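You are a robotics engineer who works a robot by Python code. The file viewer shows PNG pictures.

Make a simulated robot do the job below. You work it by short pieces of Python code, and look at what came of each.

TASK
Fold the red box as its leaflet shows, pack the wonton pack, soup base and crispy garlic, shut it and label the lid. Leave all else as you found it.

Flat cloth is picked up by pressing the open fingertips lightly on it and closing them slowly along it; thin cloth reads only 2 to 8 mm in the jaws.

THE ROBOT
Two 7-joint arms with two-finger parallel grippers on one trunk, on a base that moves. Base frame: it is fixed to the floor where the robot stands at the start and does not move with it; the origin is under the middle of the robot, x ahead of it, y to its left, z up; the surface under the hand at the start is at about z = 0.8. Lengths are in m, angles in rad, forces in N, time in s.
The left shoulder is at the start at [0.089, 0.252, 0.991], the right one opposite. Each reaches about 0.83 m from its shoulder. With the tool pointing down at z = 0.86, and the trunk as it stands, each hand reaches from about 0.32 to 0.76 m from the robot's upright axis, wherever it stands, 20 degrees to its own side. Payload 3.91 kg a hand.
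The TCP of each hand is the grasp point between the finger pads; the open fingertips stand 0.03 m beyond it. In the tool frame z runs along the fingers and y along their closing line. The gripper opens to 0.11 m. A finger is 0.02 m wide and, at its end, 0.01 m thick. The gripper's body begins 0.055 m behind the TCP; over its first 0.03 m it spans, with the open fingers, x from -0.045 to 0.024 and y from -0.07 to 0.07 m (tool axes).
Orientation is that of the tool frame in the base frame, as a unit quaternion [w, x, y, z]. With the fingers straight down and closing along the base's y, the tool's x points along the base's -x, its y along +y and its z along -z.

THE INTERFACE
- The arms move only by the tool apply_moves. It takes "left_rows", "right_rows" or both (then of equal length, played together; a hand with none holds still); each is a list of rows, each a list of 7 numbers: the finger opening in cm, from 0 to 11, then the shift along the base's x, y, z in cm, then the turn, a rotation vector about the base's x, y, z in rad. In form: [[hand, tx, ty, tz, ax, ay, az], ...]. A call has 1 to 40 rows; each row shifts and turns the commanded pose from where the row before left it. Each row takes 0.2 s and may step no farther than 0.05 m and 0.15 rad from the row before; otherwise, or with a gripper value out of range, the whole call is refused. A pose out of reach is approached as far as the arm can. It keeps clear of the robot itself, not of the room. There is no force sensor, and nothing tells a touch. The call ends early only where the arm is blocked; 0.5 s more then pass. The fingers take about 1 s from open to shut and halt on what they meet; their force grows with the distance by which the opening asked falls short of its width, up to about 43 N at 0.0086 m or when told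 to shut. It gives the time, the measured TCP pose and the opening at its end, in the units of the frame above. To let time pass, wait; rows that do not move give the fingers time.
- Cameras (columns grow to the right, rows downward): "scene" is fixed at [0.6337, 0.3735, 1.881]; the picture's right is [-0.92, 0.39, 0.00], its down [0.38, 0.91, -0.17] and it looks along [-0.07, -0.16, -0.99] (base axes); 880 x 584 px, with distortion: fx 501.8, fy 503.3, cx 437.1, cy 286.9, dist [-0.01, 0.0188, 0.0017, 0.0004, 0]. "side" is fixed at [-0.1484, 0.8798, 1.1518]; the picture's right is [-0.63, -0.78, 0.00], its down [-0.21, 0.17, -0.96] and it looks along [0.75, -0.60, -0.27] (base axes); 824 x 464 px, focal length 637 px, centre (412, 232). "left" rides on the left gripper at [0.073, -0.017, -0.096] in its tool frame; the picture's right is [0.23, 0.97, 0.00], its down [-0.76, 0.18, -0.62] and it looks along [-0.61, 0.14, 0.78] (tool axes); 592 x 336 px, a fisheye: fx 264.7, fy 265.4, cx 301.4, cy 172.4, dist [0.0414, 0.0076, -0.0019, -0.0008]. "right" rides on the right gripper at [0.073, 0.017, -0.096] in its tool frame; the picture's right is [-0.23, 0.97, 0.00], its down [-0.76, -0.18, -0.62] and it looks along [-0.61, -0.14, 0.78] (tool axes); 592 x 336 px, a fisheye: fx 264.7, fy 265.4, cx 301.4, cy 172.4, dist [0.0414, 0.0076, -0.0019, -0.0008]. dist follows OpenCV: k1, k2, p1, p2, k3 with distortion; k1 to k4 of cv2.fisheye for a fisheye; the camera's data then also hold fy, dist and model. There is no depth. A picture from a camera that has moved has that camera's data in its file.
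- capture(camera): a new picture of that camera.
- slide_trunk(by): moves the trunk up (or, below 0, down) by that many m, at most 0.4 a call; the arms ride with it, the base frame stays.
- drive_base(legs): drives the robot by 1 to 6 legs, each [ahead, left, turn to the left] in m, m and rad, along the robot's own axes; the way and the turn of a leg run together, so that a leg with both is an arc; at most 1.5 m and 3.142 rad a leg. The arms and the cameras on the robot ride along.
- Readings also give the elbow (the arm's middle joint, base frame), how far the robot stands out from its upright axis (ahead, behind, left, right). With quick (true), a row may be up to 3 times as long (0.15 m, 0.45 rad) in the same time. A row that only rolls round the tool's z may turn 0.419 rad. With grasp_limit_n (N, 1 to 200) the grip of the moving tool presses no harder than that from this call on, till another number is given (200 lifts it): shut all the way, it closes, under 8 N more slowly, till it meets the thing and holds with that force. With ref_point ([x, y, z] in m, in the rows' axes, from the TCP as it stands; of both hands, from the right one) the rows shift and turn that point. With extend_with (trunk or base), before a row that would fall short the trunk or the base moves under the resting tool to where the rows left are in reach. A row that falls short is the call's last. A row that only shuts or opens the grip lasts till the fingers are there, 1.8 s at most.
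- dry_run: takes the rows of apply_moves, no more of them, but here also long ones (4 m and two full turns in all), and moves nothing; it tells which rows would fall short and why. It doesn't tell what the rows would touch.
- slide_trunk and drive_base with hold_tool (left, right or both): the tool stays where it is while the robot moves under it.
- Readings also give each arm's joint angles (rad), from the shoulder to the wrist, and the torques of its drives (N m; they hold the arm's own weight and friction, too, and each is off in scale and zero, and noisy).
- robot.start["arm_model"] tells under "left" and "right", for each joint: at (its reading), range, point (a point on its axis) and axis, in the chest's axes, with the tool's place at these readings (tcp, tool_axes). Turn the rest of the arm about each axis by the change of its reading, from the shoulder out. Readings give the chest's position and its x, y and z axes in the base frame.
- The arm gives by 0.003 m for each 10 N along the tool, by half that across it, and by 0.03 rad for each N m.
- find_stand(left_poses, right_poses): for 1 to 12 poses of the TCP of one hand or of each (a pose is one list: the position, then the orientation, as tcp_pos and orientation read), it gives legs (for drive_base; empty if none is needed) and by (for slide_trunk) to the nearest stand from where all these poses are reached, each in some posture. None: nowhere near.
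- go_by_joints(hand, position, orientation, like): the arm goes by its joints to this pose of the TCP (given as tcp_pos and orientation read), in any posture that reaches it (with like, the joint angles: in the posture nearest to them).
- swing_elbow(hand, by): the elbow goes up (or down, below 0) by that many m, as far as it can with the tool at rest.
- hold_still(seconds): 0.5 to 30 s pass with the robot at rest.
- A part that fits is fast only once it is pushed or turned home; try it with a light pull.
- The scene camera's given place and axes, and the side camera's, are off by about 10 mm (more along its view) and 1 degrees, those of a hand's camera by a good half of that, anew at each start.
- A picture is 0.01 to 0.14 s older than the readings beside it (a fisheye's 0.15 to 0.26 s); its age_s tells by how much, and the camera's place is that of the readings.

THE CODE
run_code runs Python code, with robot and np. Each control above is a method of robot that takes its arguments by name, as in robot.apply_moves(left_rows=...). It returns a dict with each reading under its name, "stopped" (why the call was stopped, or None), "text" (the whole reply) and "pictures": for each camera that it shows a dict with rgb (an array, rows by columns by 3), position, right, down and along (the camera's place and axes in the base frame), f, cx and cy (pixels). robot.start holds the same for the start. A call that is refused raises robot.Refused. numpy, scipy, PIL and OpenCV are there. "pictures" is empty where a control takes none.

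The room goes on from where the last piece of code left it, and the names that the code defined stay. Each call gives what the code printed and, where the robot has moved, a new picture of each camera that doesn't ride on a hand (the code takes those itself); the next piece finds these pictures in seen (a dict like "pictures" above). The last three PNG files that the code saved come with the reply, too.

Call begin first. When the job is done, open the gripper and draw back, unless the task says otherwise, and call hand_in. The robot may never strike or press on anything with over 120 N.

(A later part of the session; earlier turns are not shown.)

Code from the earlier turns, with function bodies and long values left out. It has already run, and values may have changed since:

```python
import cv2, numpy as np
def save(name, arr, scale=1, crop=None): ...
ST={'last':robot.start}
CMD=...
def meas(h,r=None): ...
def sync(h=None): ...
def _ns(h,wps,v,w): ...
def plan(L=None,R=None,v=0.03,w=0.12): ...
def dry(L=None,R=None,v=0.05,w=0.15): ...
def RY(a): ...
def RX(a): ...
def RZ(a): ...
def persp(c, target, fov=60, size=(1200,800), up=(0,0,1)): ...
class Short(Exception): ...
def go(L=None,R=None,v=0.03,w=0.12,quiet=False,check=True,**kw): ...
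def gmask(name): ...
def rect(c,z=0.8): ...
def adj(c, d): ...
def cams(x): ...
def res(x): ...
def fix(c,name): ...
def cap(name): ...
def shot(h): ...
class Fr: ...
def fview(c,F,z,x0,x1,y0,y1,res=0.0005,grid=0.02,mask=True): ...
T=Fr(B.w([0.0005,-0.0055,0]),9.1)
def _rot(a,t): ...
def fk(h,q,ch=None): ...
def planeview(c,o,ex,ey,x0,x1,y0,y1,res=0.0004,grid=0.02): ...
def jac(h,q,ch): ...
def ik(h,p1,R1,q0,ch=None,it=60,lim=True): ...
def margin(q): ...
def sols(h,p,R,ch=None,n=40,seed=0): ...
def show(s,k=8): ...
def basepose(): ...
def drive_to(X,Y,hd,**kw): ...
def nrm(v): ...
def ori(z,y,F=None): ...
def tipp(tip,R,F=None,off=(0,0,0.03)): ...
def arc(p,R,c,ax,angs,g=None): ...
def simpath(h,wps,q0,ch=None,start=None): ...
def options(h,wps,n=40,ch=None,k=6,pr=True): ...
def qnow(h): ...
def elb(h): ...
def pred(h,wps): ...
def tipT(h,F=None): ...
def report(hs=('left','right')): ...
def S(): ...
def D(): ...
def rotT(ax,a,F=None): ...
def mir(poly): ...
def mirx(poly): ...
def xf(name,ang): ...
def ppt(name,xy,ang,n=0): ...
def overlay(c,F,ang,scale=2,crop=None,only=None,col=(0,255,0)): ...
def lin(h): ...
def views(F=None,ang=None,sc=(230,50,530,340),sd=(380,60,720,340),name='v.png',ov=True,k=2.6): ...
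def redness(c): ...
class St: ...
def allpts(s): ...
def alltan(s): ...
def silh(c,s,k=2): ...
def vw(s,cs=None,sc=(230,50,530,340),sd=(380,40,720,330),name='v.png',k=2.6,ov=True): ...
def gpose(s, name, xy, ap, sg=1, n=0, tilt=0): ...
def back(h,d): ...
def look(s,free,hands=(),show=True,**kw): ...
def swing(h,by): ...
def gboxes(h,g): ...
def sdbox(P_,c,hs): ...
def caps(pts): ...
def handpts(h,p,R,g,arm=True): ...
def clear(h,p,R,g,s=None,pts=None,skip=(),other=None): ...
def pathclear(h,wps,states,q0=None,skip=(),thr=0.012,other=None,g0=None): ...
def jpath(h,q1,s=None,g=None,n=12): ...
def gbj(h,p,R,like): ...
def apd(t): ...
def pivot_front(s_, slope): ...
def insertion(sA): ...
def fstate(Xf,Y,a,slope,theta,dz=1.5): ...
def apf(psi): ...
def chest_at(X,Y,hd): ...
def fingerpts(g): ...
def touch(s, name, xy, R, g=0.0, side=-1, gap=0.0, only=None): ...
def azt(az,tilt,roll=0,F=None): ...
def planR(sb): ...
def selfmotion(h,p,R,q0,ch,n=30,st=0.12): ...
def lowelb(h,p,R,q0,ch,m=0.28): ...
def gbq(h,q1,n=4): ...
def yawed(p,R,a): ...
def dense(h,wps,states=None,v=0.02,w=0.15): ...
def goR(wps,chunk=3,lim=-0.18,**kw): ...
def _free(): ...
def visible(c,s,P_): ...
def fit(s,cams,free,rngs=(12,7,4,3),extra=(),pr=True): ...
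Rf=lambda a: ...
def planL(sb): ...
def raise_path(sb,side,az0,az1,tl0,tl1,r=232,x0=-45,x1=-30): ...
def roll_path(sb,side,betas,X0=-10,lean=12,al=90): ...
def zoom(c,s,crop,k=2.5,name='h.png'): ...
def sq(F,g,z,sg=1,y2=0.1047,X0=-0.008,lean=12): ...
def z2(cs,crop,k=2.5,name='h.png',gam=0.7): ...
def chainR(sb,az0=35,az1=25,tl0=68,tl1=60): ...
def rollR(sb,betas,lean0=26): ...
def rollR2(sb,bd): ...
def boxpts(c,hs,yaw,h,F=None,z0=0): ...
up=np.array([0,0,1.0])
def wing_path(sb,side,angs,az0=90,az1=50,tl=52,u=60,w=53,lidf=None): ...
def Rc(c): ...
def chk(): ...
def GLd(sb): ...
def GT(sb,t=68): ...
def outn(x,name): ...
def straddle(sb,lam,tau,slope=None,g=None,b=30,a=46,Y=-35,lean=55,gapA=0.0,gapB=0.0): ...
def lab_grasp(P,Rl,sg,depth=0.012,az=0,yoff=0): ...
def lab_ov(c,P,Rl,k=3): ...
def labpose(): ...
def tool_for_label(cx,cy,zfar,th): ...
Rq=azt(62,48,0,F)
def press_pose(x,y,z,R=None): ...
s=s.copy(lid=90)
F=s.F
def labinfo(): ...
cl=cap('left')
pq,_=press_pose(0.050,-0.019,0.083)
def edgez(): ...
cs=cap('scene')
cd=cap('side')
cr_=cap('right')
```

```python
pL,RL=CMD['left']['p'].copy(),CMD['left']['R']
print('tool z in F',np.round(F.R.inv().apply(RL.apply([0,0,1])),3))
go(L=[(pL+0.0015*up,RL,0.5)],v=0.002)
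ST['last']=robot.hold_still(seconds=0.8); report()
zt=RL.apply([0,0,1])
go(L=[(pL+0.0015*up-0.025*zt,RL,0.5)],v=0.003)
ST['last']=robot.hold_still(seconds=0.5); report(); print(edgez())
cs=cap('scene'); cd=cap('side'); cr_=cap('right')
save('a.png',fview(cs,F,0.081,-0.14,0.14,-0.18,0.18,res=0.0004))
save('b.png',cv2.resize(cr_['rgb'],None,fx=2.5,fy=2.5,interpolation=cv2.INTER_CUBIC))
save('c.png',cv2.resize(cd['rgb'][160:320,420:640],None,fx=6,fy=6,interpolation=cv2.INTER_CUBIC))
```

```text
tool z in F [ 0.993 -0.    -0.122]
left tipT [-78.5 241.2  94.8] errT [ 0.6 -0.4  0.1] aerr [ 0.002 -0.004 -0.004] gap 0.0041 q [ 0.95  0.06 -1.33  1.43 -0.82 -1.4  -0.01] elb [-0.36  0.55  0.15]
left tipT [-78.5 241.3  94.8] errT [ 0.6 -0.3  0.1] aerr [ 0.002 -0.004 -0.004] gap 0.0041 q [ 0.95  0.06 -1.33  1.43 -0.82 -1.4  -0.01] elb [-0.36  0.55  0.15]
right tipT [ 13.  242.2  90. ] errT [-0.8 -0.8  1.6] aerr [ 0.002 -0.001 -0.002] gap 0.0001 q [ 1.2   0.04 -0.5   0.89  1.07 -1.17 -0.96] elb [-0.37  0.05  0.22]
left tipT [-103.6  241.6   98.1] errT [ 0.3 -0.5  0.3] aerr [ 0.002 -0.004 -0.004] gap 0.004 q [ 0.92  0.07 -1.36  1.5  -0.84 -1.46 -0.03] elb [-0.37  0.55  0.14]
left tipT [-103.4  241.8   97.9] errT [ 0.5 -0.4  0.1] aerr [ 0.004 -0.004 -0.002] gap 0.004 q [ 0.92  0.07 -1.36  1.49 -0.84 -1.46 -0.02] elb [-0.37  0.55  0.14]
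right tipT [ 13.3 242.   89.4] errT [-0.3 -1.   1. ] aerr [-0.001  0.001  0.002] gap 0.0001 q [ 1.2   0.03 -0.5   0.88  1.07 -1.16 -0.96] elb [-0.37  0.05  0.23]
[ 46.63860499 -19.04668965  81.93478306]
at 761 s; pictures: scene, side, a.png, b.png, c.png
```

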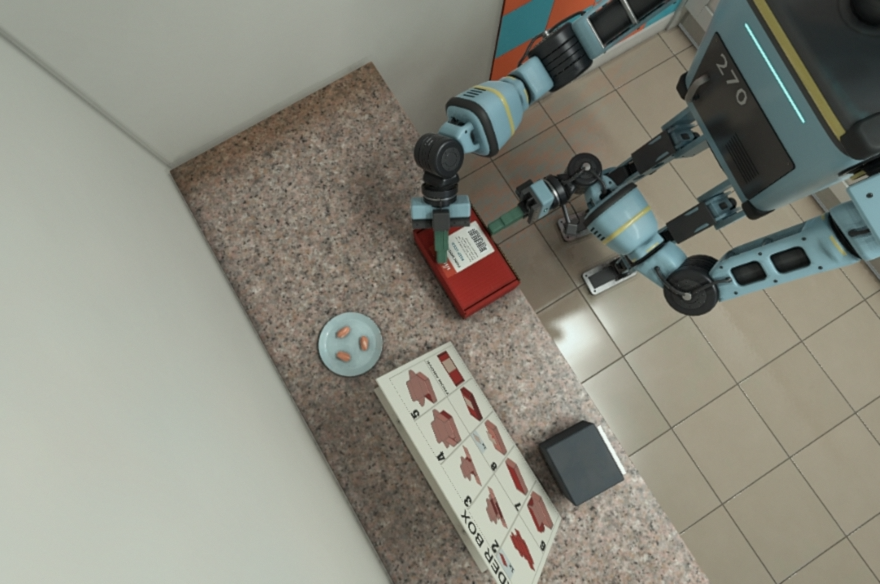

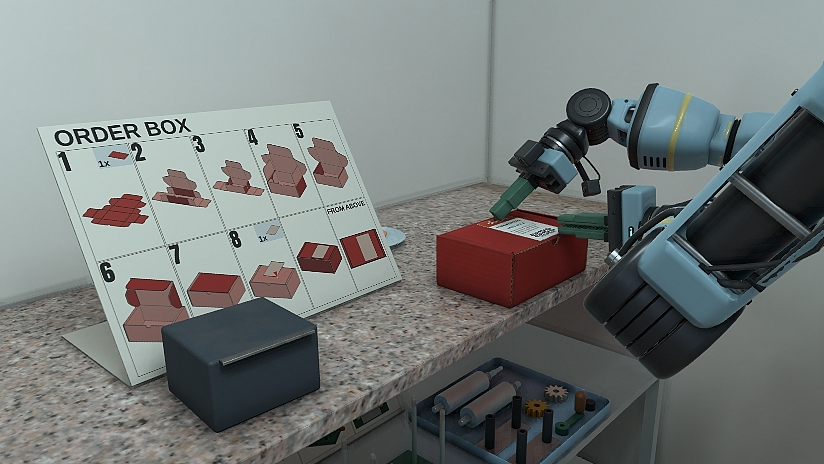

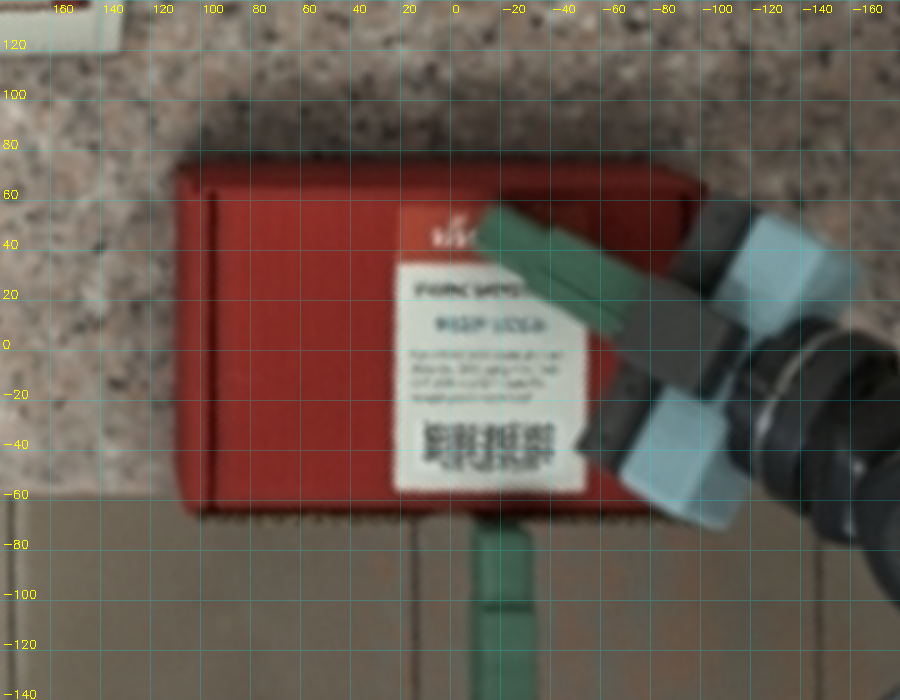

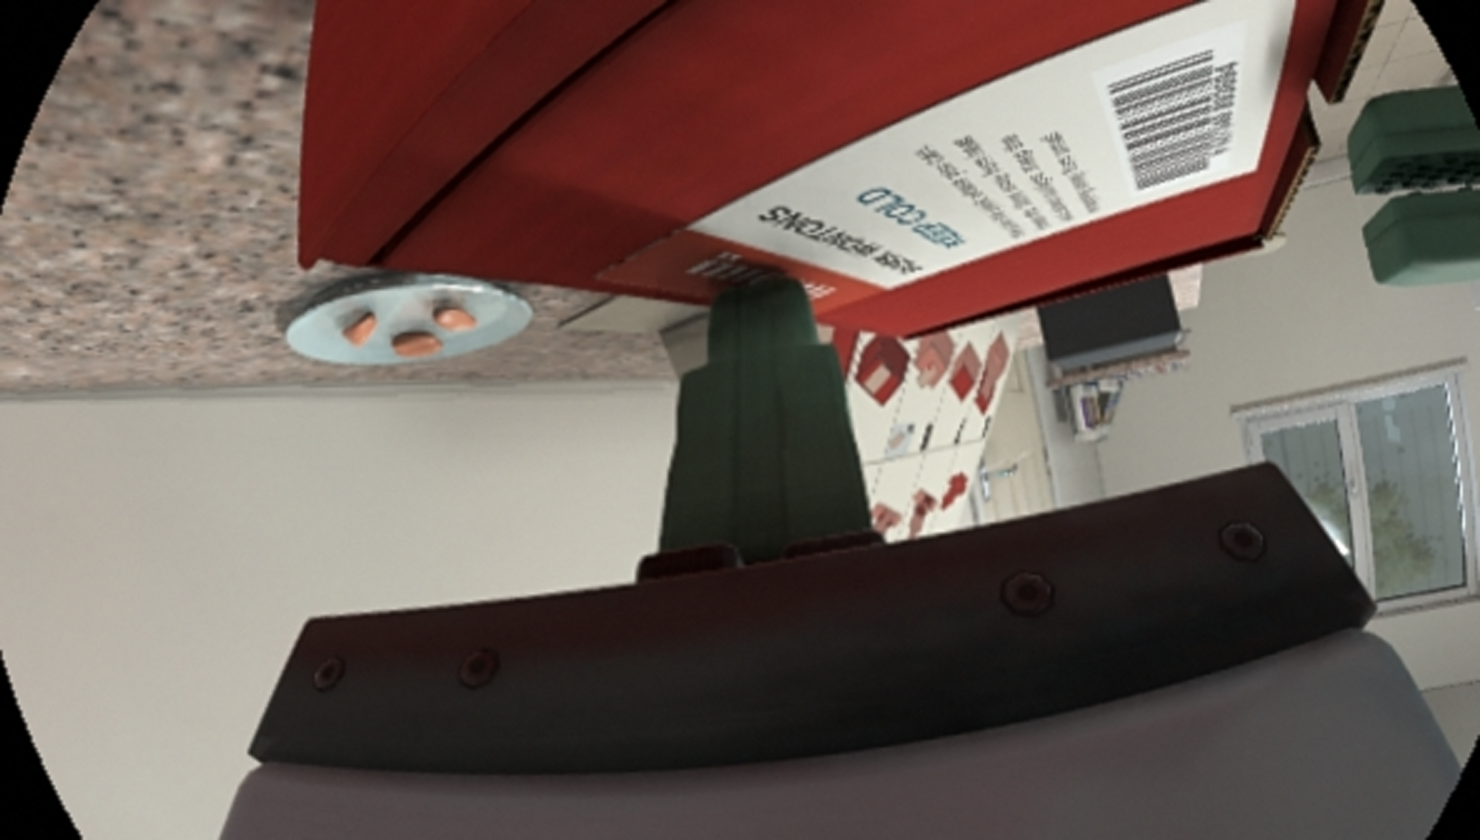

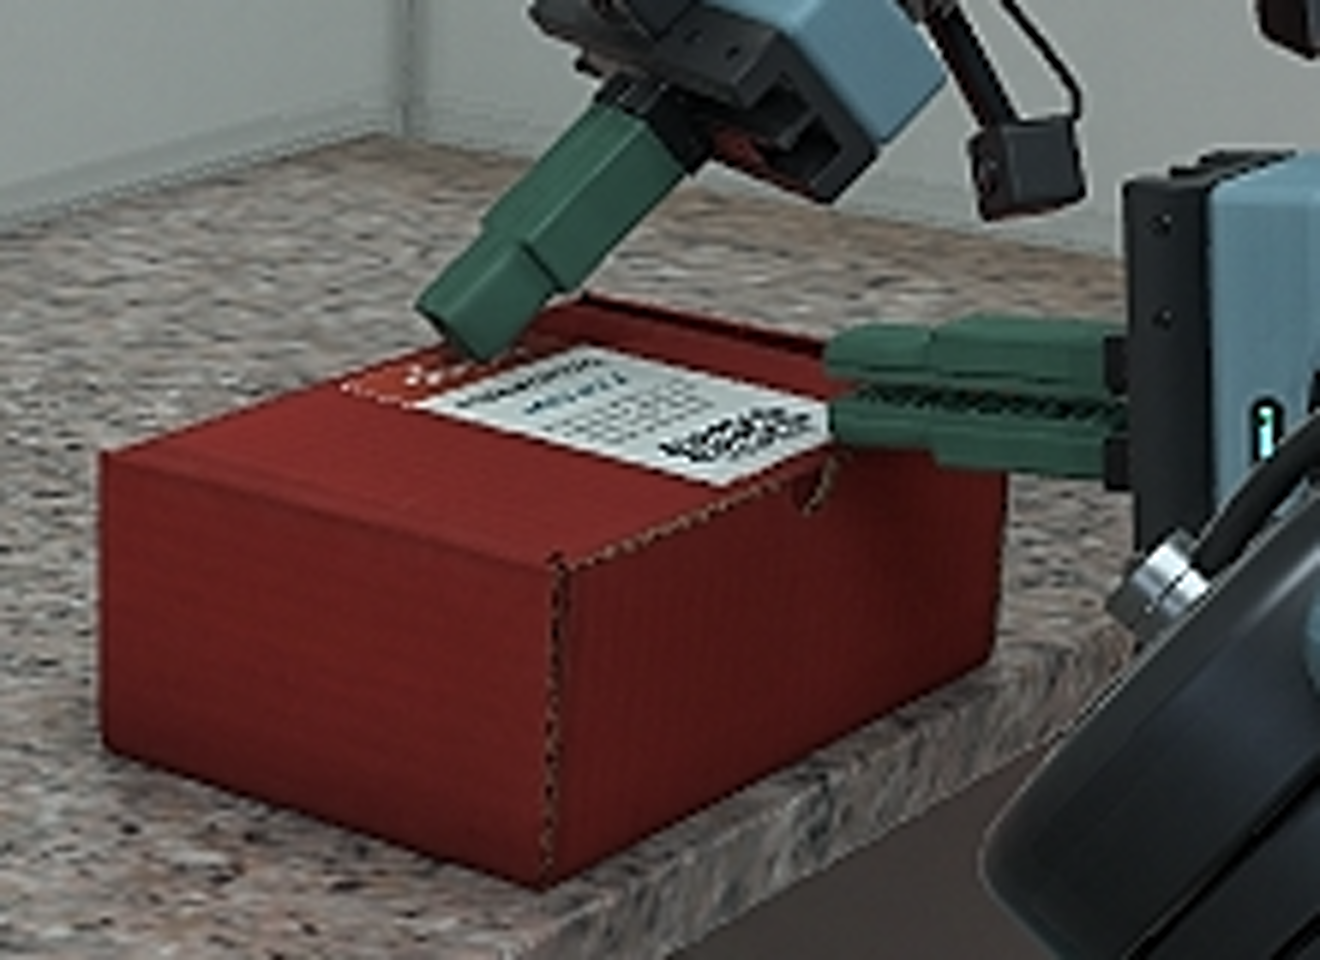

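```python
pL2=CMD['left']['p'].copy()
go(L=[(pL2-0.05*zt+0.01*up,RL,0.5)],v=0.015)
def press_at(x,y,zs,hold=0.8):
    # lift, move over, press in steps
    e=edgez()/1000
    p0,_=press_pose(e[0],e[1],0.089); p1,_=press_pose(x,y,0.089); p2,_=press_pose(x,y,0.084)
    go(R=[(p0,Rq,0),(p1,Rq,0),(p2,Rq,0)],v=0.012,quiet=True)
    ST['last']=robot.hold_still(seconds=0.5); t0=np.array(ST['last']['right_joint torques'])
    for z in zs:
        p_,_=press_pose(x,y,z); go(R=[(p_,Rq,0)],v=0.002,quiet=True)
        ST['last']=robot.hold_still(seconds=hold)
        pm,Rm=meas('right')
        print((x,y,z),np.round(edgez(),1),'err',np.round(F.R.inv().apply(pm-CMD['right']['p'])*1000,1),'dtau',np.round(np.array(ST['last']['right_joint torques'])-t0,1),'elb',np.round(elb('right'),2))
p_,_=press_pose(0.047,-0.018,0.078); go(R=[(p_,Rq,0)],v=0.002,quiet=True); ST['last']=robot.hold_still(seconds=1.0)
print(np.round(edgez(),1),np.round(ST['last']['right_joint torques'],1))
press_at(0.001,-0.017,(0.080,0.078,0.076))
cs=cap('scene'); cd=cap('side'); cr_=cap('right')
save('a.png',fview(cs,F,0.081,-0.14,0.14,-0.18,0.18,res=0.0004))
save('b.png',cv2.resize(cr_['rgb'],None,fx=2.5,fy=2.5,interpolation=cv2.INTER_CUBIC))
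save('c.png',cv2.resize(cd['rgb'][160:320,420:640],None,fx=6,fy=6,interpolation=cv2.INTER_CUBIC))
```

```text
left tipT [-152.7  243.   113.5] errT [ 0.8 -0.2 -0.5] aerr [ 0.003 -0.005 -0.005] gap 0.004 q [ 0.88  0.08 -1.4   1.65 -0.88 -1.58 -0.1 ] elb [-0.38  0.56  0.14]
[ 47.5 -17.9  81.5] [23.9 -0.8  2.1  3.4 -0.2 -0.1  0.3]
(0.001, -0.017, 0.08) [  0.6 -19.1  80.7] err [-0.3 -2.2  0.7] dtau [-1.9  1.3 -0.4 -0.8 -0.1 -0.1  0. ] elb [-0.41  0.03  0.19]
(0.001, -0.017, 0.078) [  1.2 -17.9  78.8] err [ 0.1 -0.9  0.8] dtau [-4.9  1.6 -1.8 -1.7 -0.4 -0.4  0. ] elb [-0.41  0.03  0.19]
(0.001, -0.017, 0.076) [  1.4 -18.   78.7] err [ 0.2 -1.   2.7] dtau [-6.3  1.9 -1.8 -2.2 -0.6 -0.5  0. ] elb [-0.41  0.03  0.19]
at 770 s; pictures: scene, side, a.png, b.png, c.png
```

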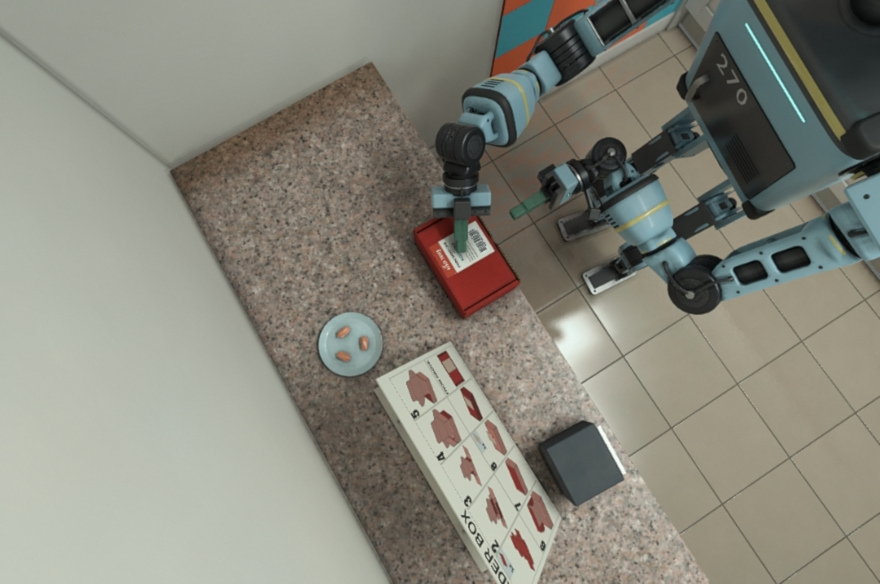

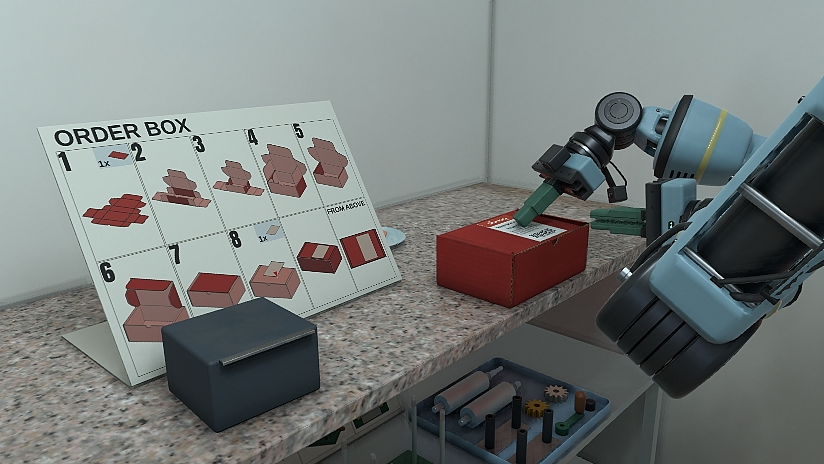

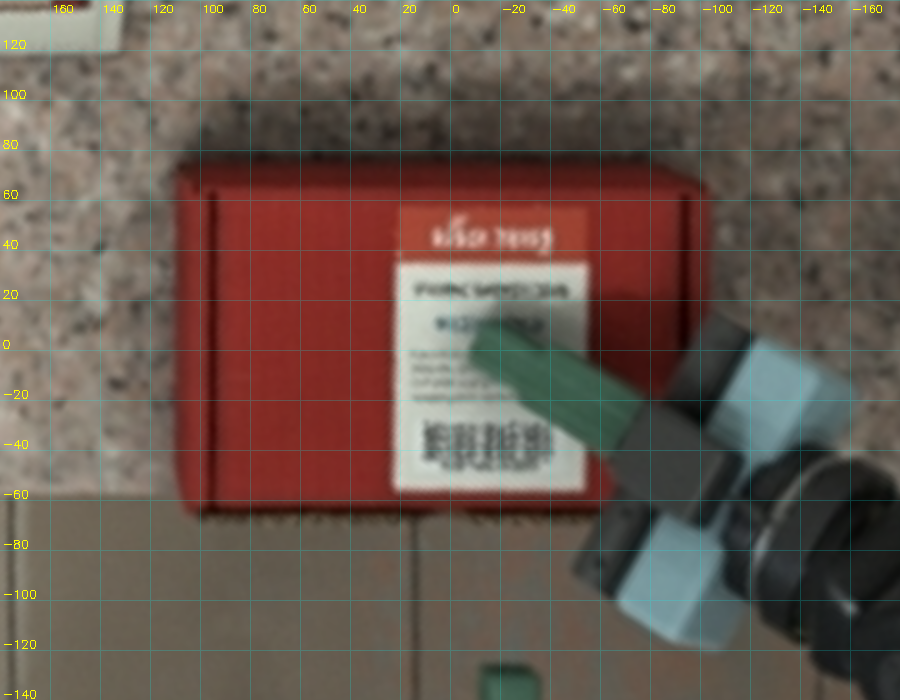

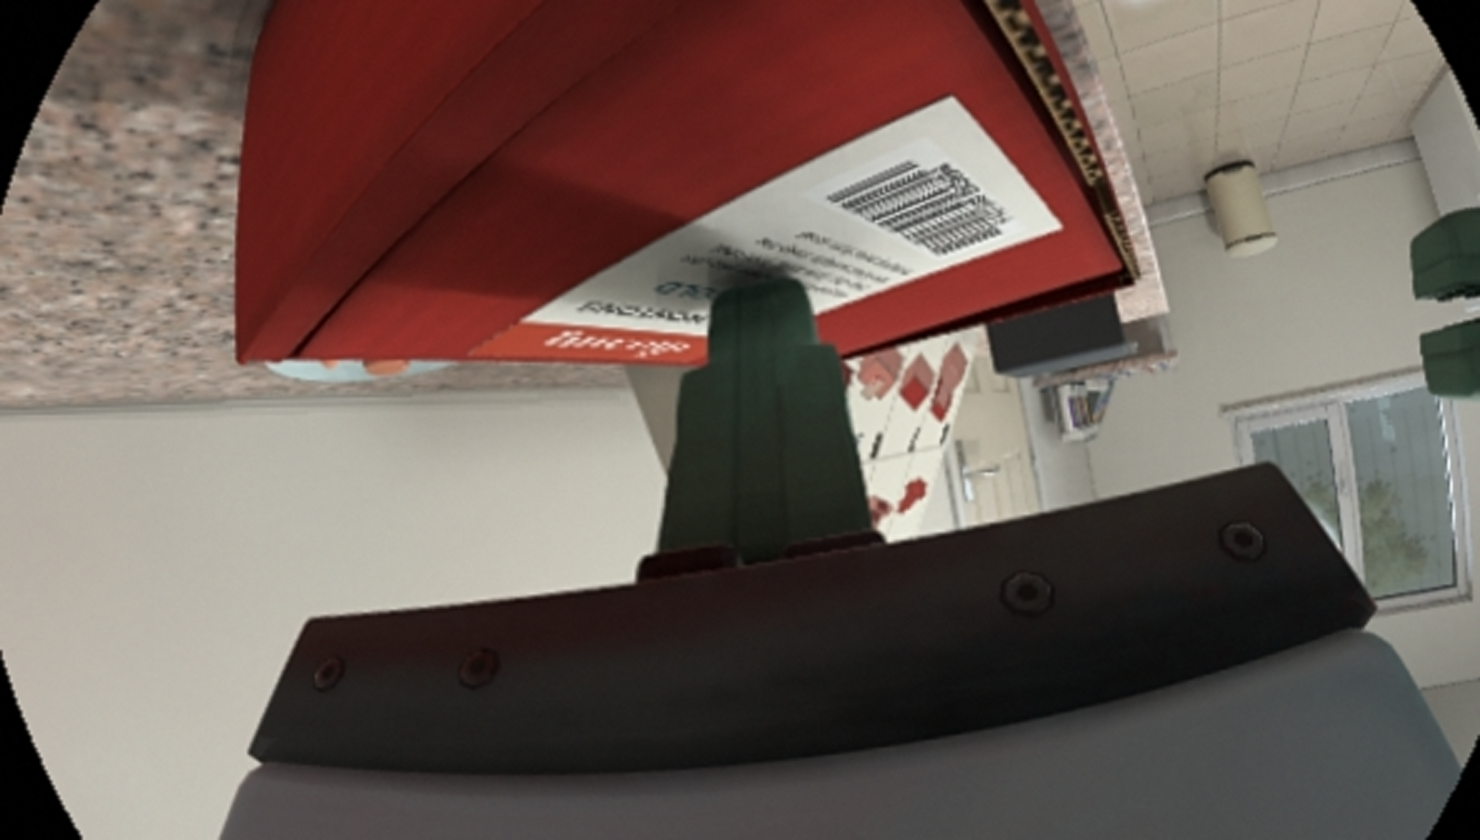

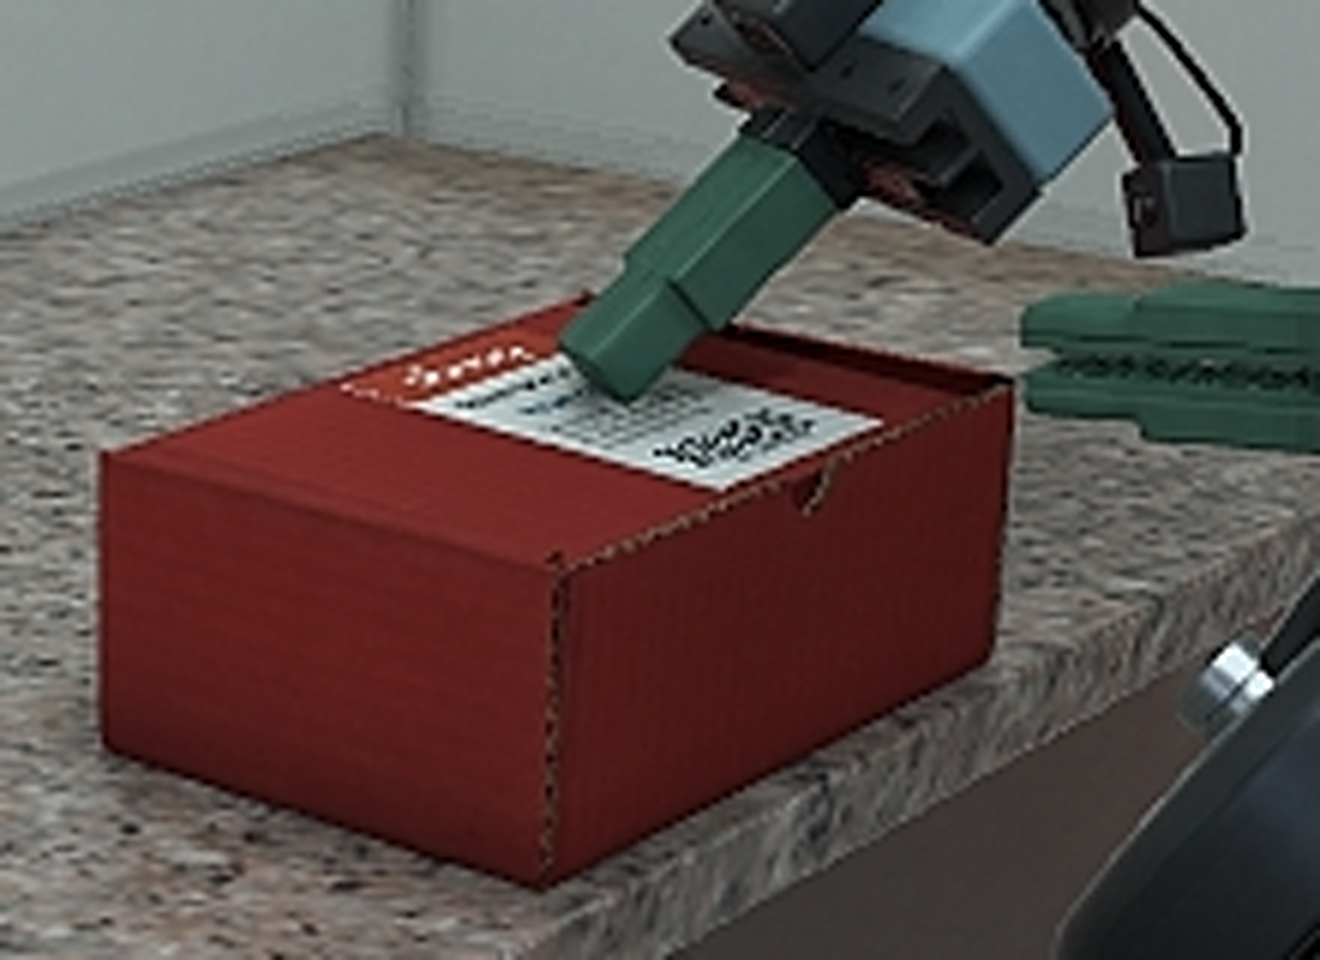

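```python
e=edgez()/1000
go(R=[(press_pose(0.001,-0.017,0.089)[0],Rq,0)],v=0.006,quiet=True)
pL3=CMD['left']['p']+T.R.apply([-0.015,0.12,0.04])
go(L=[(pL3,RL,0.5)],v=0.025)
press_at(0.044,0.008,(0.080,0.078))
press_at(0.044,-0.041,(0.080,0.078))
cs=cap('scene'); cd=cap('side')
save('a.png',fview(cs,F,0.081,-0.14,0.14,-0.18,0.18,res=0.0004))
save('c.png',cv2.resize(cd['rgb'][160:320,420:640],None,fx=6,fy=6,interpolation=cv2.INTER_CUBIC))
```

```text
left tipT [-165.5  361.8  153.8] errT [ 3.  -1.4 -0.2] aerr [ 0.003 -0.005 -0.005] gap 0.004 q [ 0.84  0.43 -1.37  2.12 -0.84 -1.64 -0.19] elb [-0.38  0.67  0.15]
(0.044, 0.008, 0.08) [44.1  6.9 80.6] err [ 0.1 -1.1  0.6] dtau [-2.5  1.5 -0.9 -0.1 -0.2 -0.2  0.1] elb [-0.37  0.06  0.22]
(0.044, 0.008, 0.078) [44.1  6.9 80.4] err [ 0.1 -1.2  2.4] dtau [-5.1  2.3 -1.6 -1.8 -0.6 -0.4  0.1] elb [-0.37  0.06  0.22]
(0.044, -0.041, 0.08) [ 43.  -42.9  80.7] err [-1.1 -2.   0.7] dtau [-3.2  0.  -1.2 -1.3 -0.5 -0.2 -0.1] elb [-0.38  0.04  0.22]
(0.044, -0.041, 0.078) [ 42.7 -42.9  80.4] err [-1.4 -2.   2.4] dtau [-5.8  1.6 -1.8 -2.1 -0.7 -0.4  0. ] elb [-0.38  0.04  0.22]
at 782 s; pictures: scene, side, a.png, c.png
```

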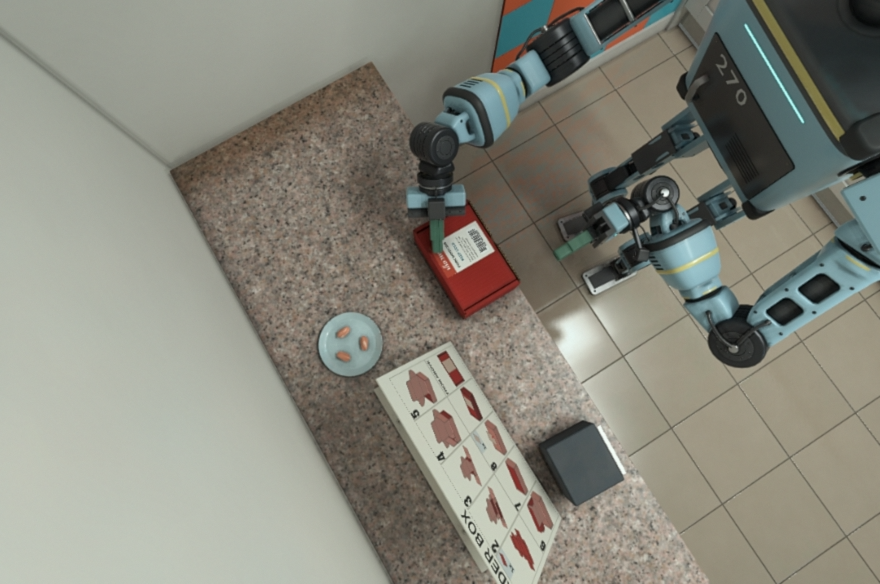

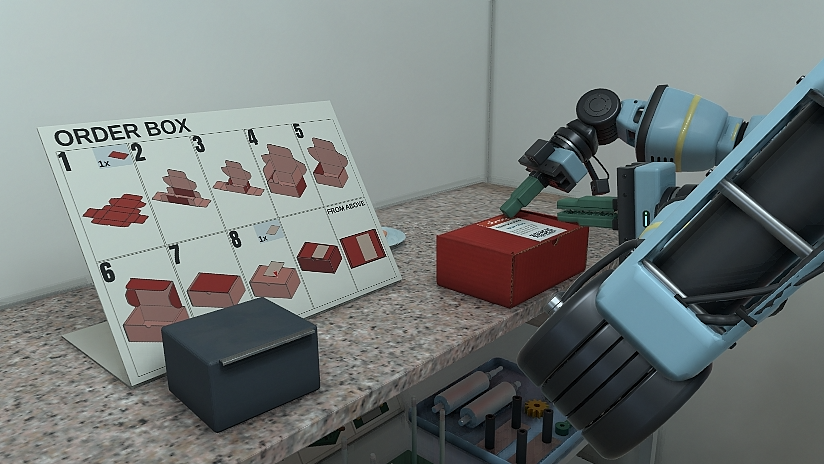

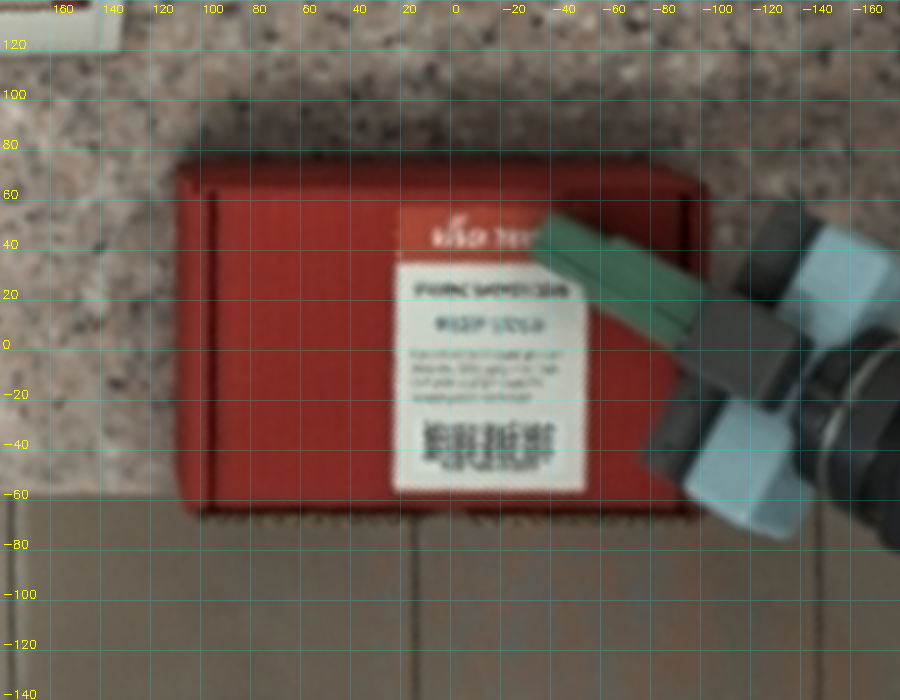

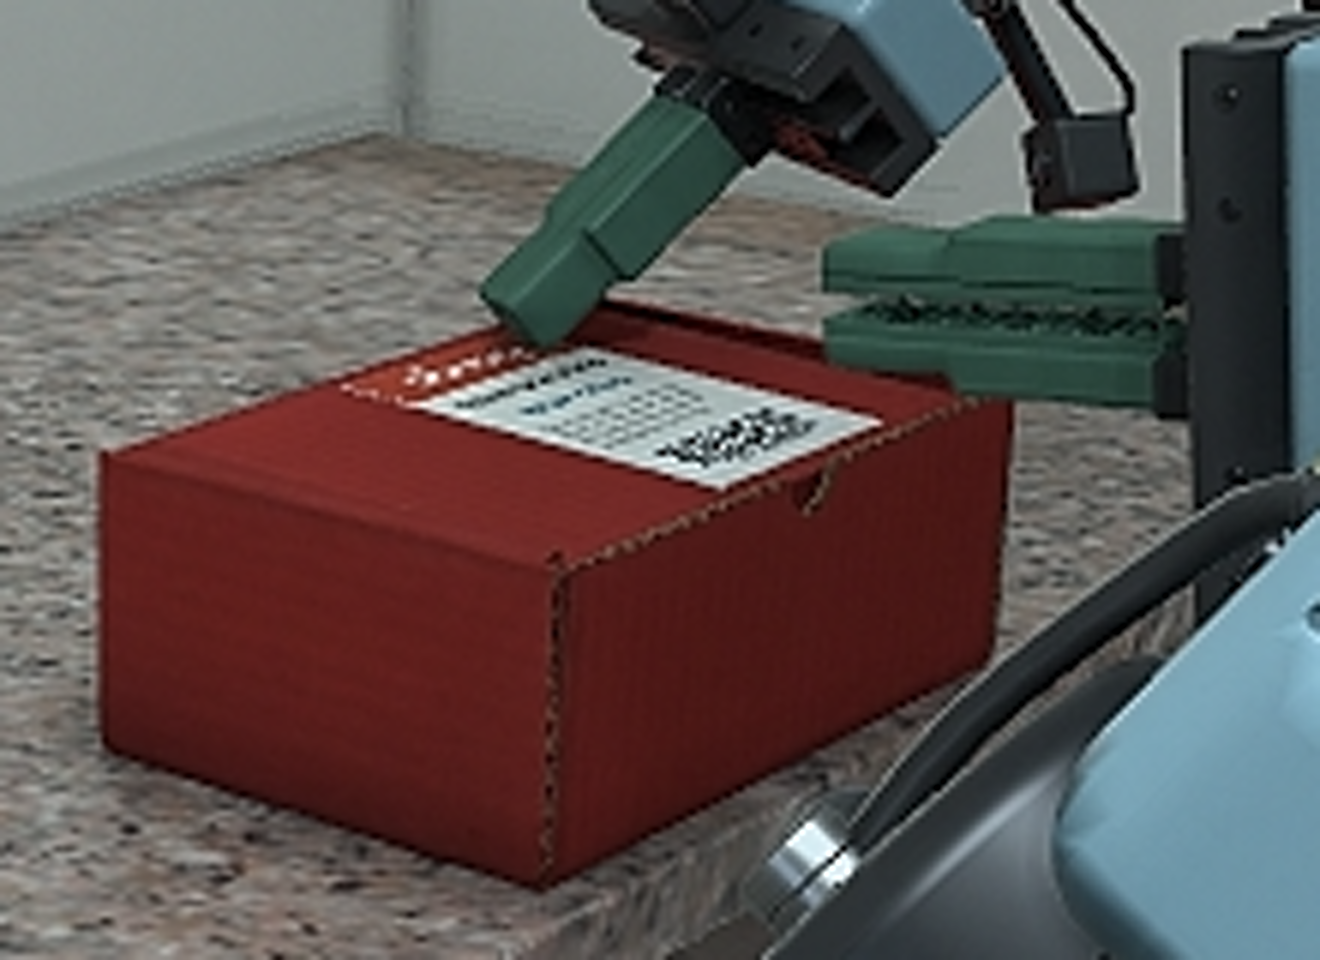

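```python
press_at(-0.041,-0.040,(0.079,0.077,0.0752))
press_at(-0.041,0.008,(0.079,0.077,0.0752))
go(R=[(press_pose(-0.041,0.008,0.090)[0],Rq,0)],v=0.005,quiet=True)
goR([(press_pose(-0.030,-0.03,0.115)[0],Rq,0)],v=0.015)
ST['last']=robot.hold_still(seconds=1.0)
cs=cap('scene'); cd=cap('side'); cr_=cap('right')
save('a.png',fview(cs,F,0.081,-0.14,0.14,-0.18,0.18,res=0.0004))
save('b.png',cv2.resize(cr_['rgb'],None,fx=2.5,fy=2.5,interpolation=cv2.INTER_CUBIC))
save('c.png',cv2.resize(cd['rgb'][160:320,420:640],None,fx=6,fy=6,interpolation=cv2.INTER_CUBIC))
```

```text
(-0.041, -0.04, 0.079) [-41.2 -41.6  78.1] err [-0.2 -1.6 -0.8] dtau [-0.8  0.7 -0.3  0.8  0.1  0.1 -0.1] elb [-0.45  0.    0.16]
(-0.041, -0.04, 0.077) [-40.  -43.4  78.1] err [ 1.  -3.4  1.1] dtau [-2.7  0.8 -1.1 -0.4 -0.2 -0.2 -0. ] elb [-0.45  0.    0.16]
(-0.041, -0.04, 0.0752) [-39.7 -43.4  78. ] err [ 1.2 -3.4  2.8] dtau [-4.6  1.6 -1.5 -0.9 -0.4 -0.4  0. ] elb [-0.45  0.    0.16]
(-0.041, 0.008, 0.079) [-41.4   5.5  77.2] err [-0.4 -2.5 -1.7] dtau [-0.2  0.4 -0.5 -0.1 -0.  -0.  -0.1] elb [-0.44  0.03  0.16]
(-0.041, 0.008, 0.077) [-40.9   6.4  77. ] err [ 0.  -1.6 -0. ] dtau [-2.3  1.  -0.9 -1.1 -0.3 -0.3 -0. ] elb [-0.44  0.03  0.16]
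(-0.041, 0.008, 0.0752) [-40.7   6.6  76.8] err [ 0.2 -1.5  1.6] dtau [-4.1  1.3 -2.2 -1.9 -0.5 -0.6  0.1] elb [-0.44  0.03  0.16]
right tipT [-65.1 231.  122.4] errT [-1.5 -1.8 -0. ] aerr [0.    0.002 0.003] gap 0.0001 q [ 1.    0.2  -0.5   1.45  1.02 -1.32 -0.68] elb [-0.43  0.01  0.17]
at 799 s; pictures: scene, side, a.png, b.png, c.png
```

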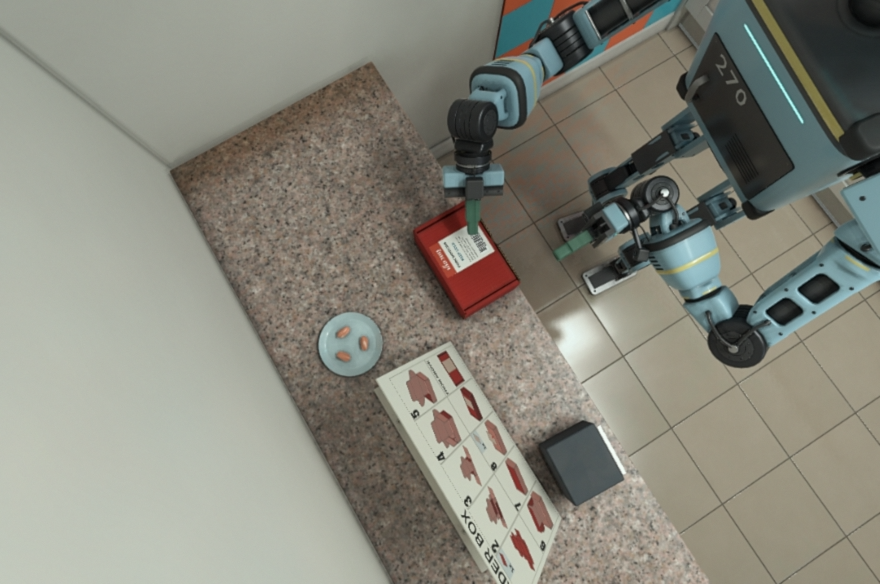

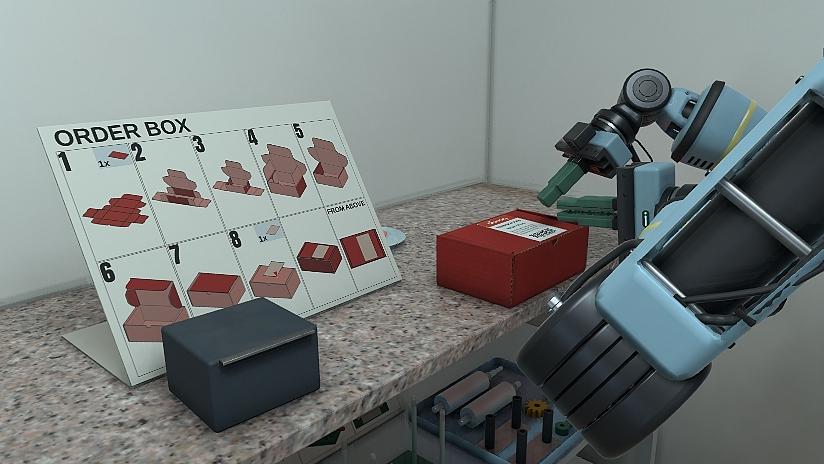

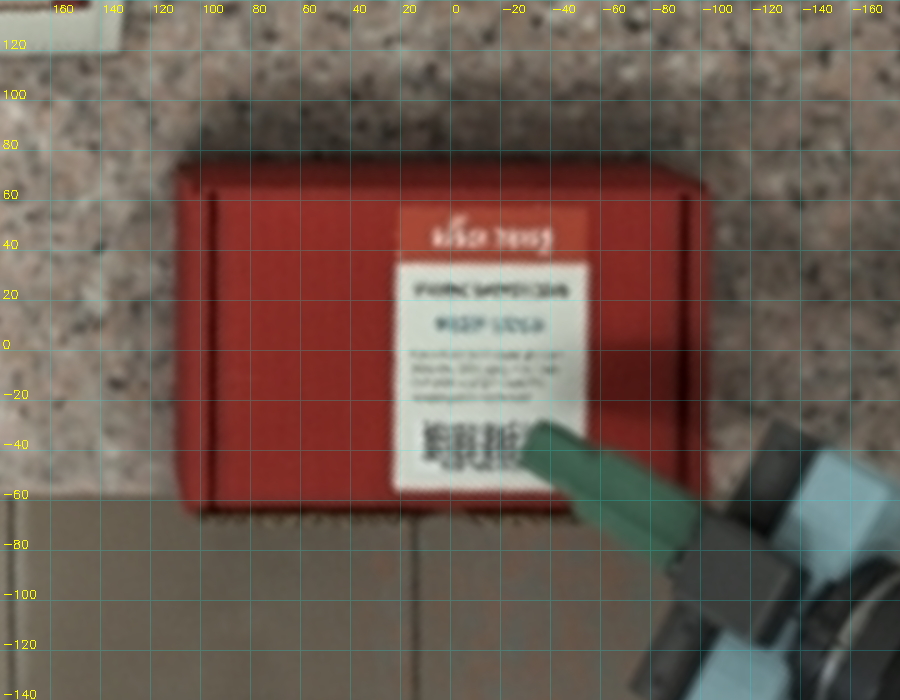

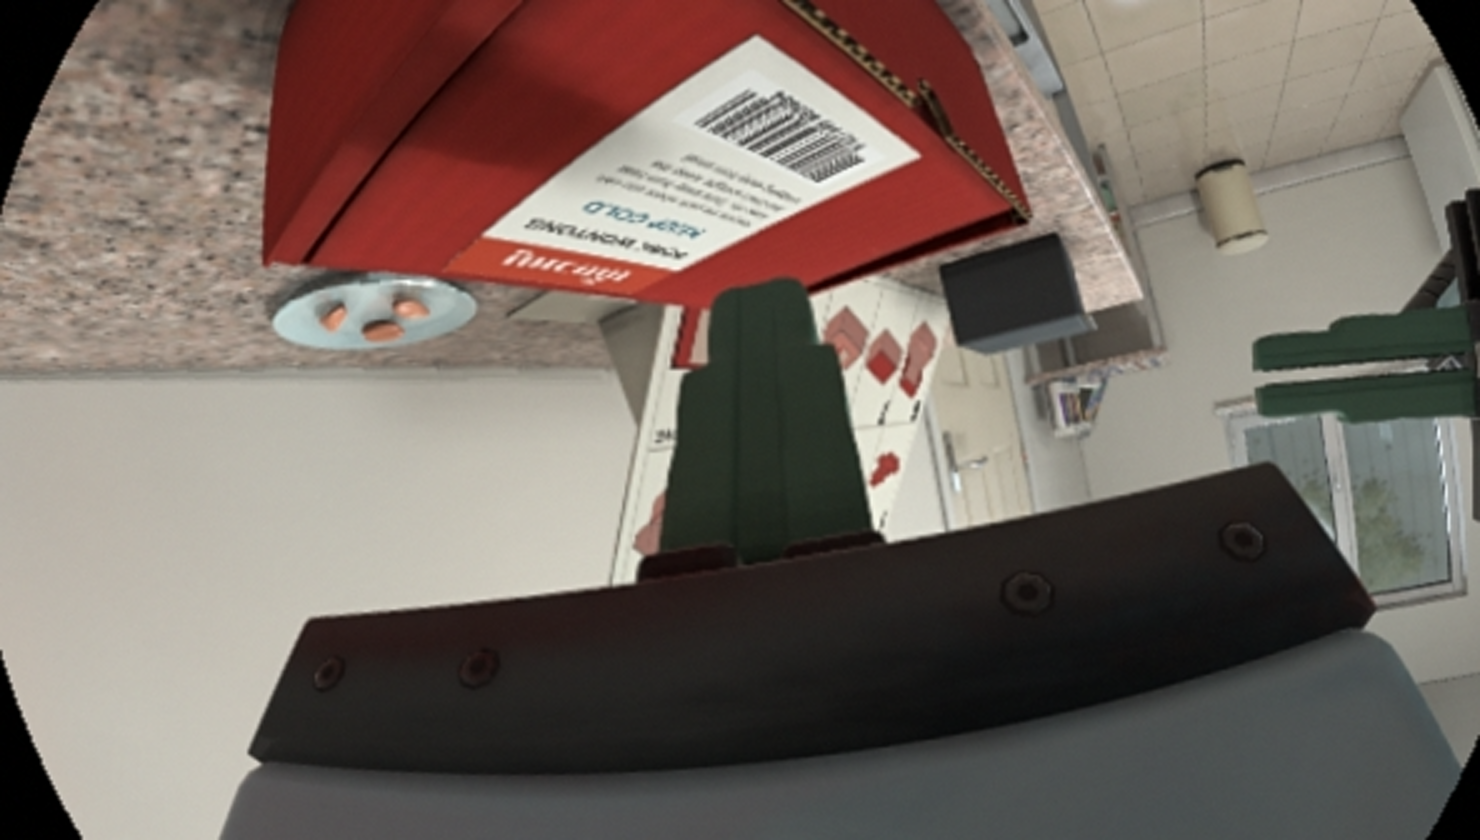

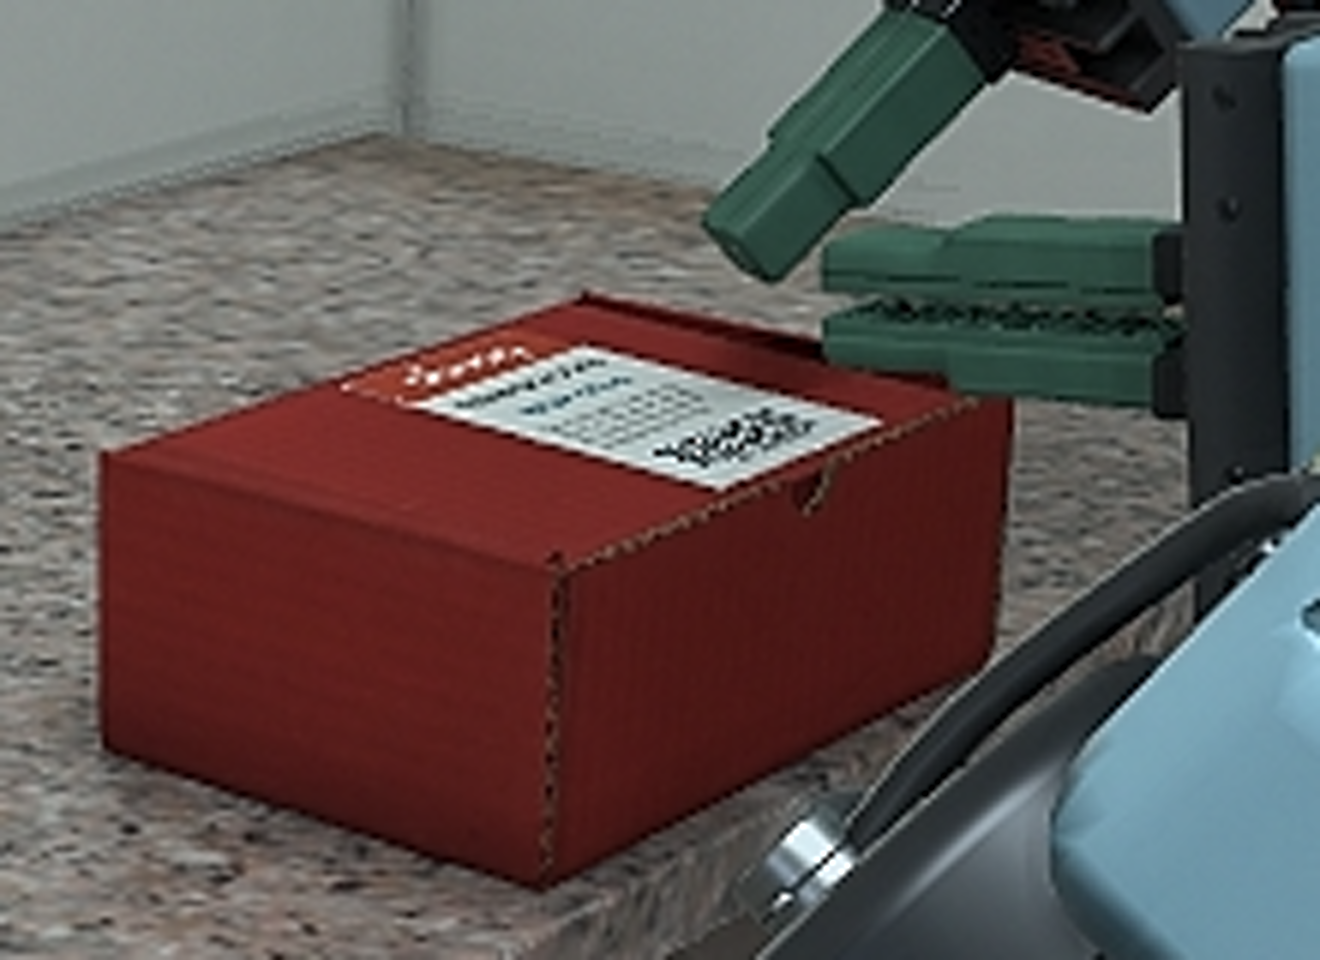

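```python
A_s,A_d,A_r=cs,cd,cr_
pv=CMD['right']['p'].copy()
goR([(press_pose(0.001,-0.008,0.089)[0],Rq,0),(press_pose(0.001,-0.008,0.082)[0],Rq,0)],v=0.012)
ST['last']=robot.hold_still(seconds=0.5); t0=np.array(ST['last']['right_joint torques'])
def stt(tag):
    ST['last']=robot.hold_still(seconds=0.5); pm,Rm=meas('right')
    print(tag,np.round(edgez(),1),'err',np.round(F.R.inv().apply(pm-CMD['right']['p'])*1000,1),'dtau',np.round(np.array(ST['last']['right_joint torques'])-t0,1))
go(R=[(press_pose(0.001,-0.008,0.0788)[0],Rq,0)],v=0.002,quiet=True); stt('down')
go(R=[(press_pose(0.001,-0.015,0.0788)[0],Rq,0)],v=0.002,quiet=True); stt('rub')
cs=cap('scene'); cd=cap('side'); cr_=cap('right')
save('a.png',np.hstack([fview(c,F,0.081,-0.10,0.10,-0.13,0.13,res=0.0004) for c in (A_s,cs)]))
save('c.png',np.vstack([cv2.resize(c['rgb'][195:315,425:605],None,fx=6,fy=6,interpolation=cv2.INTER_CUBIC) for c in (A_d,cd)]))
save('b.png',cv2.resize(cr_['rgb'],None,fx=2.5,fy=2.5,interpolation=cv2.INTER_CUBIC))
```

```text
right tipT [-33.3 253.7  89.4] errT [-1.2 -0.3 -0. ] aerr [0.    0.002 0.003] gap 0.0001 q [ 1.05  0.1  -0.53  1.22  1.01 -1.21 -0.79] elb [-0.41  0.04  0.18]
down [ 0.4 -9.8 79.8] err [-0.6 -1.8  1. ] dtau [-2.3  0.7 -0.9 -0.6 -0.5 -0.2 -0. ]
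rub [ -0.7 -16.   79.1] err [-1.7 -1.   0.3] dtau [-1.4  0.4 -0.9 -1.  -0.4 -0.2 -0.1]
at 803 s; pictures: scene, side, a.png, c.png, b.png
```

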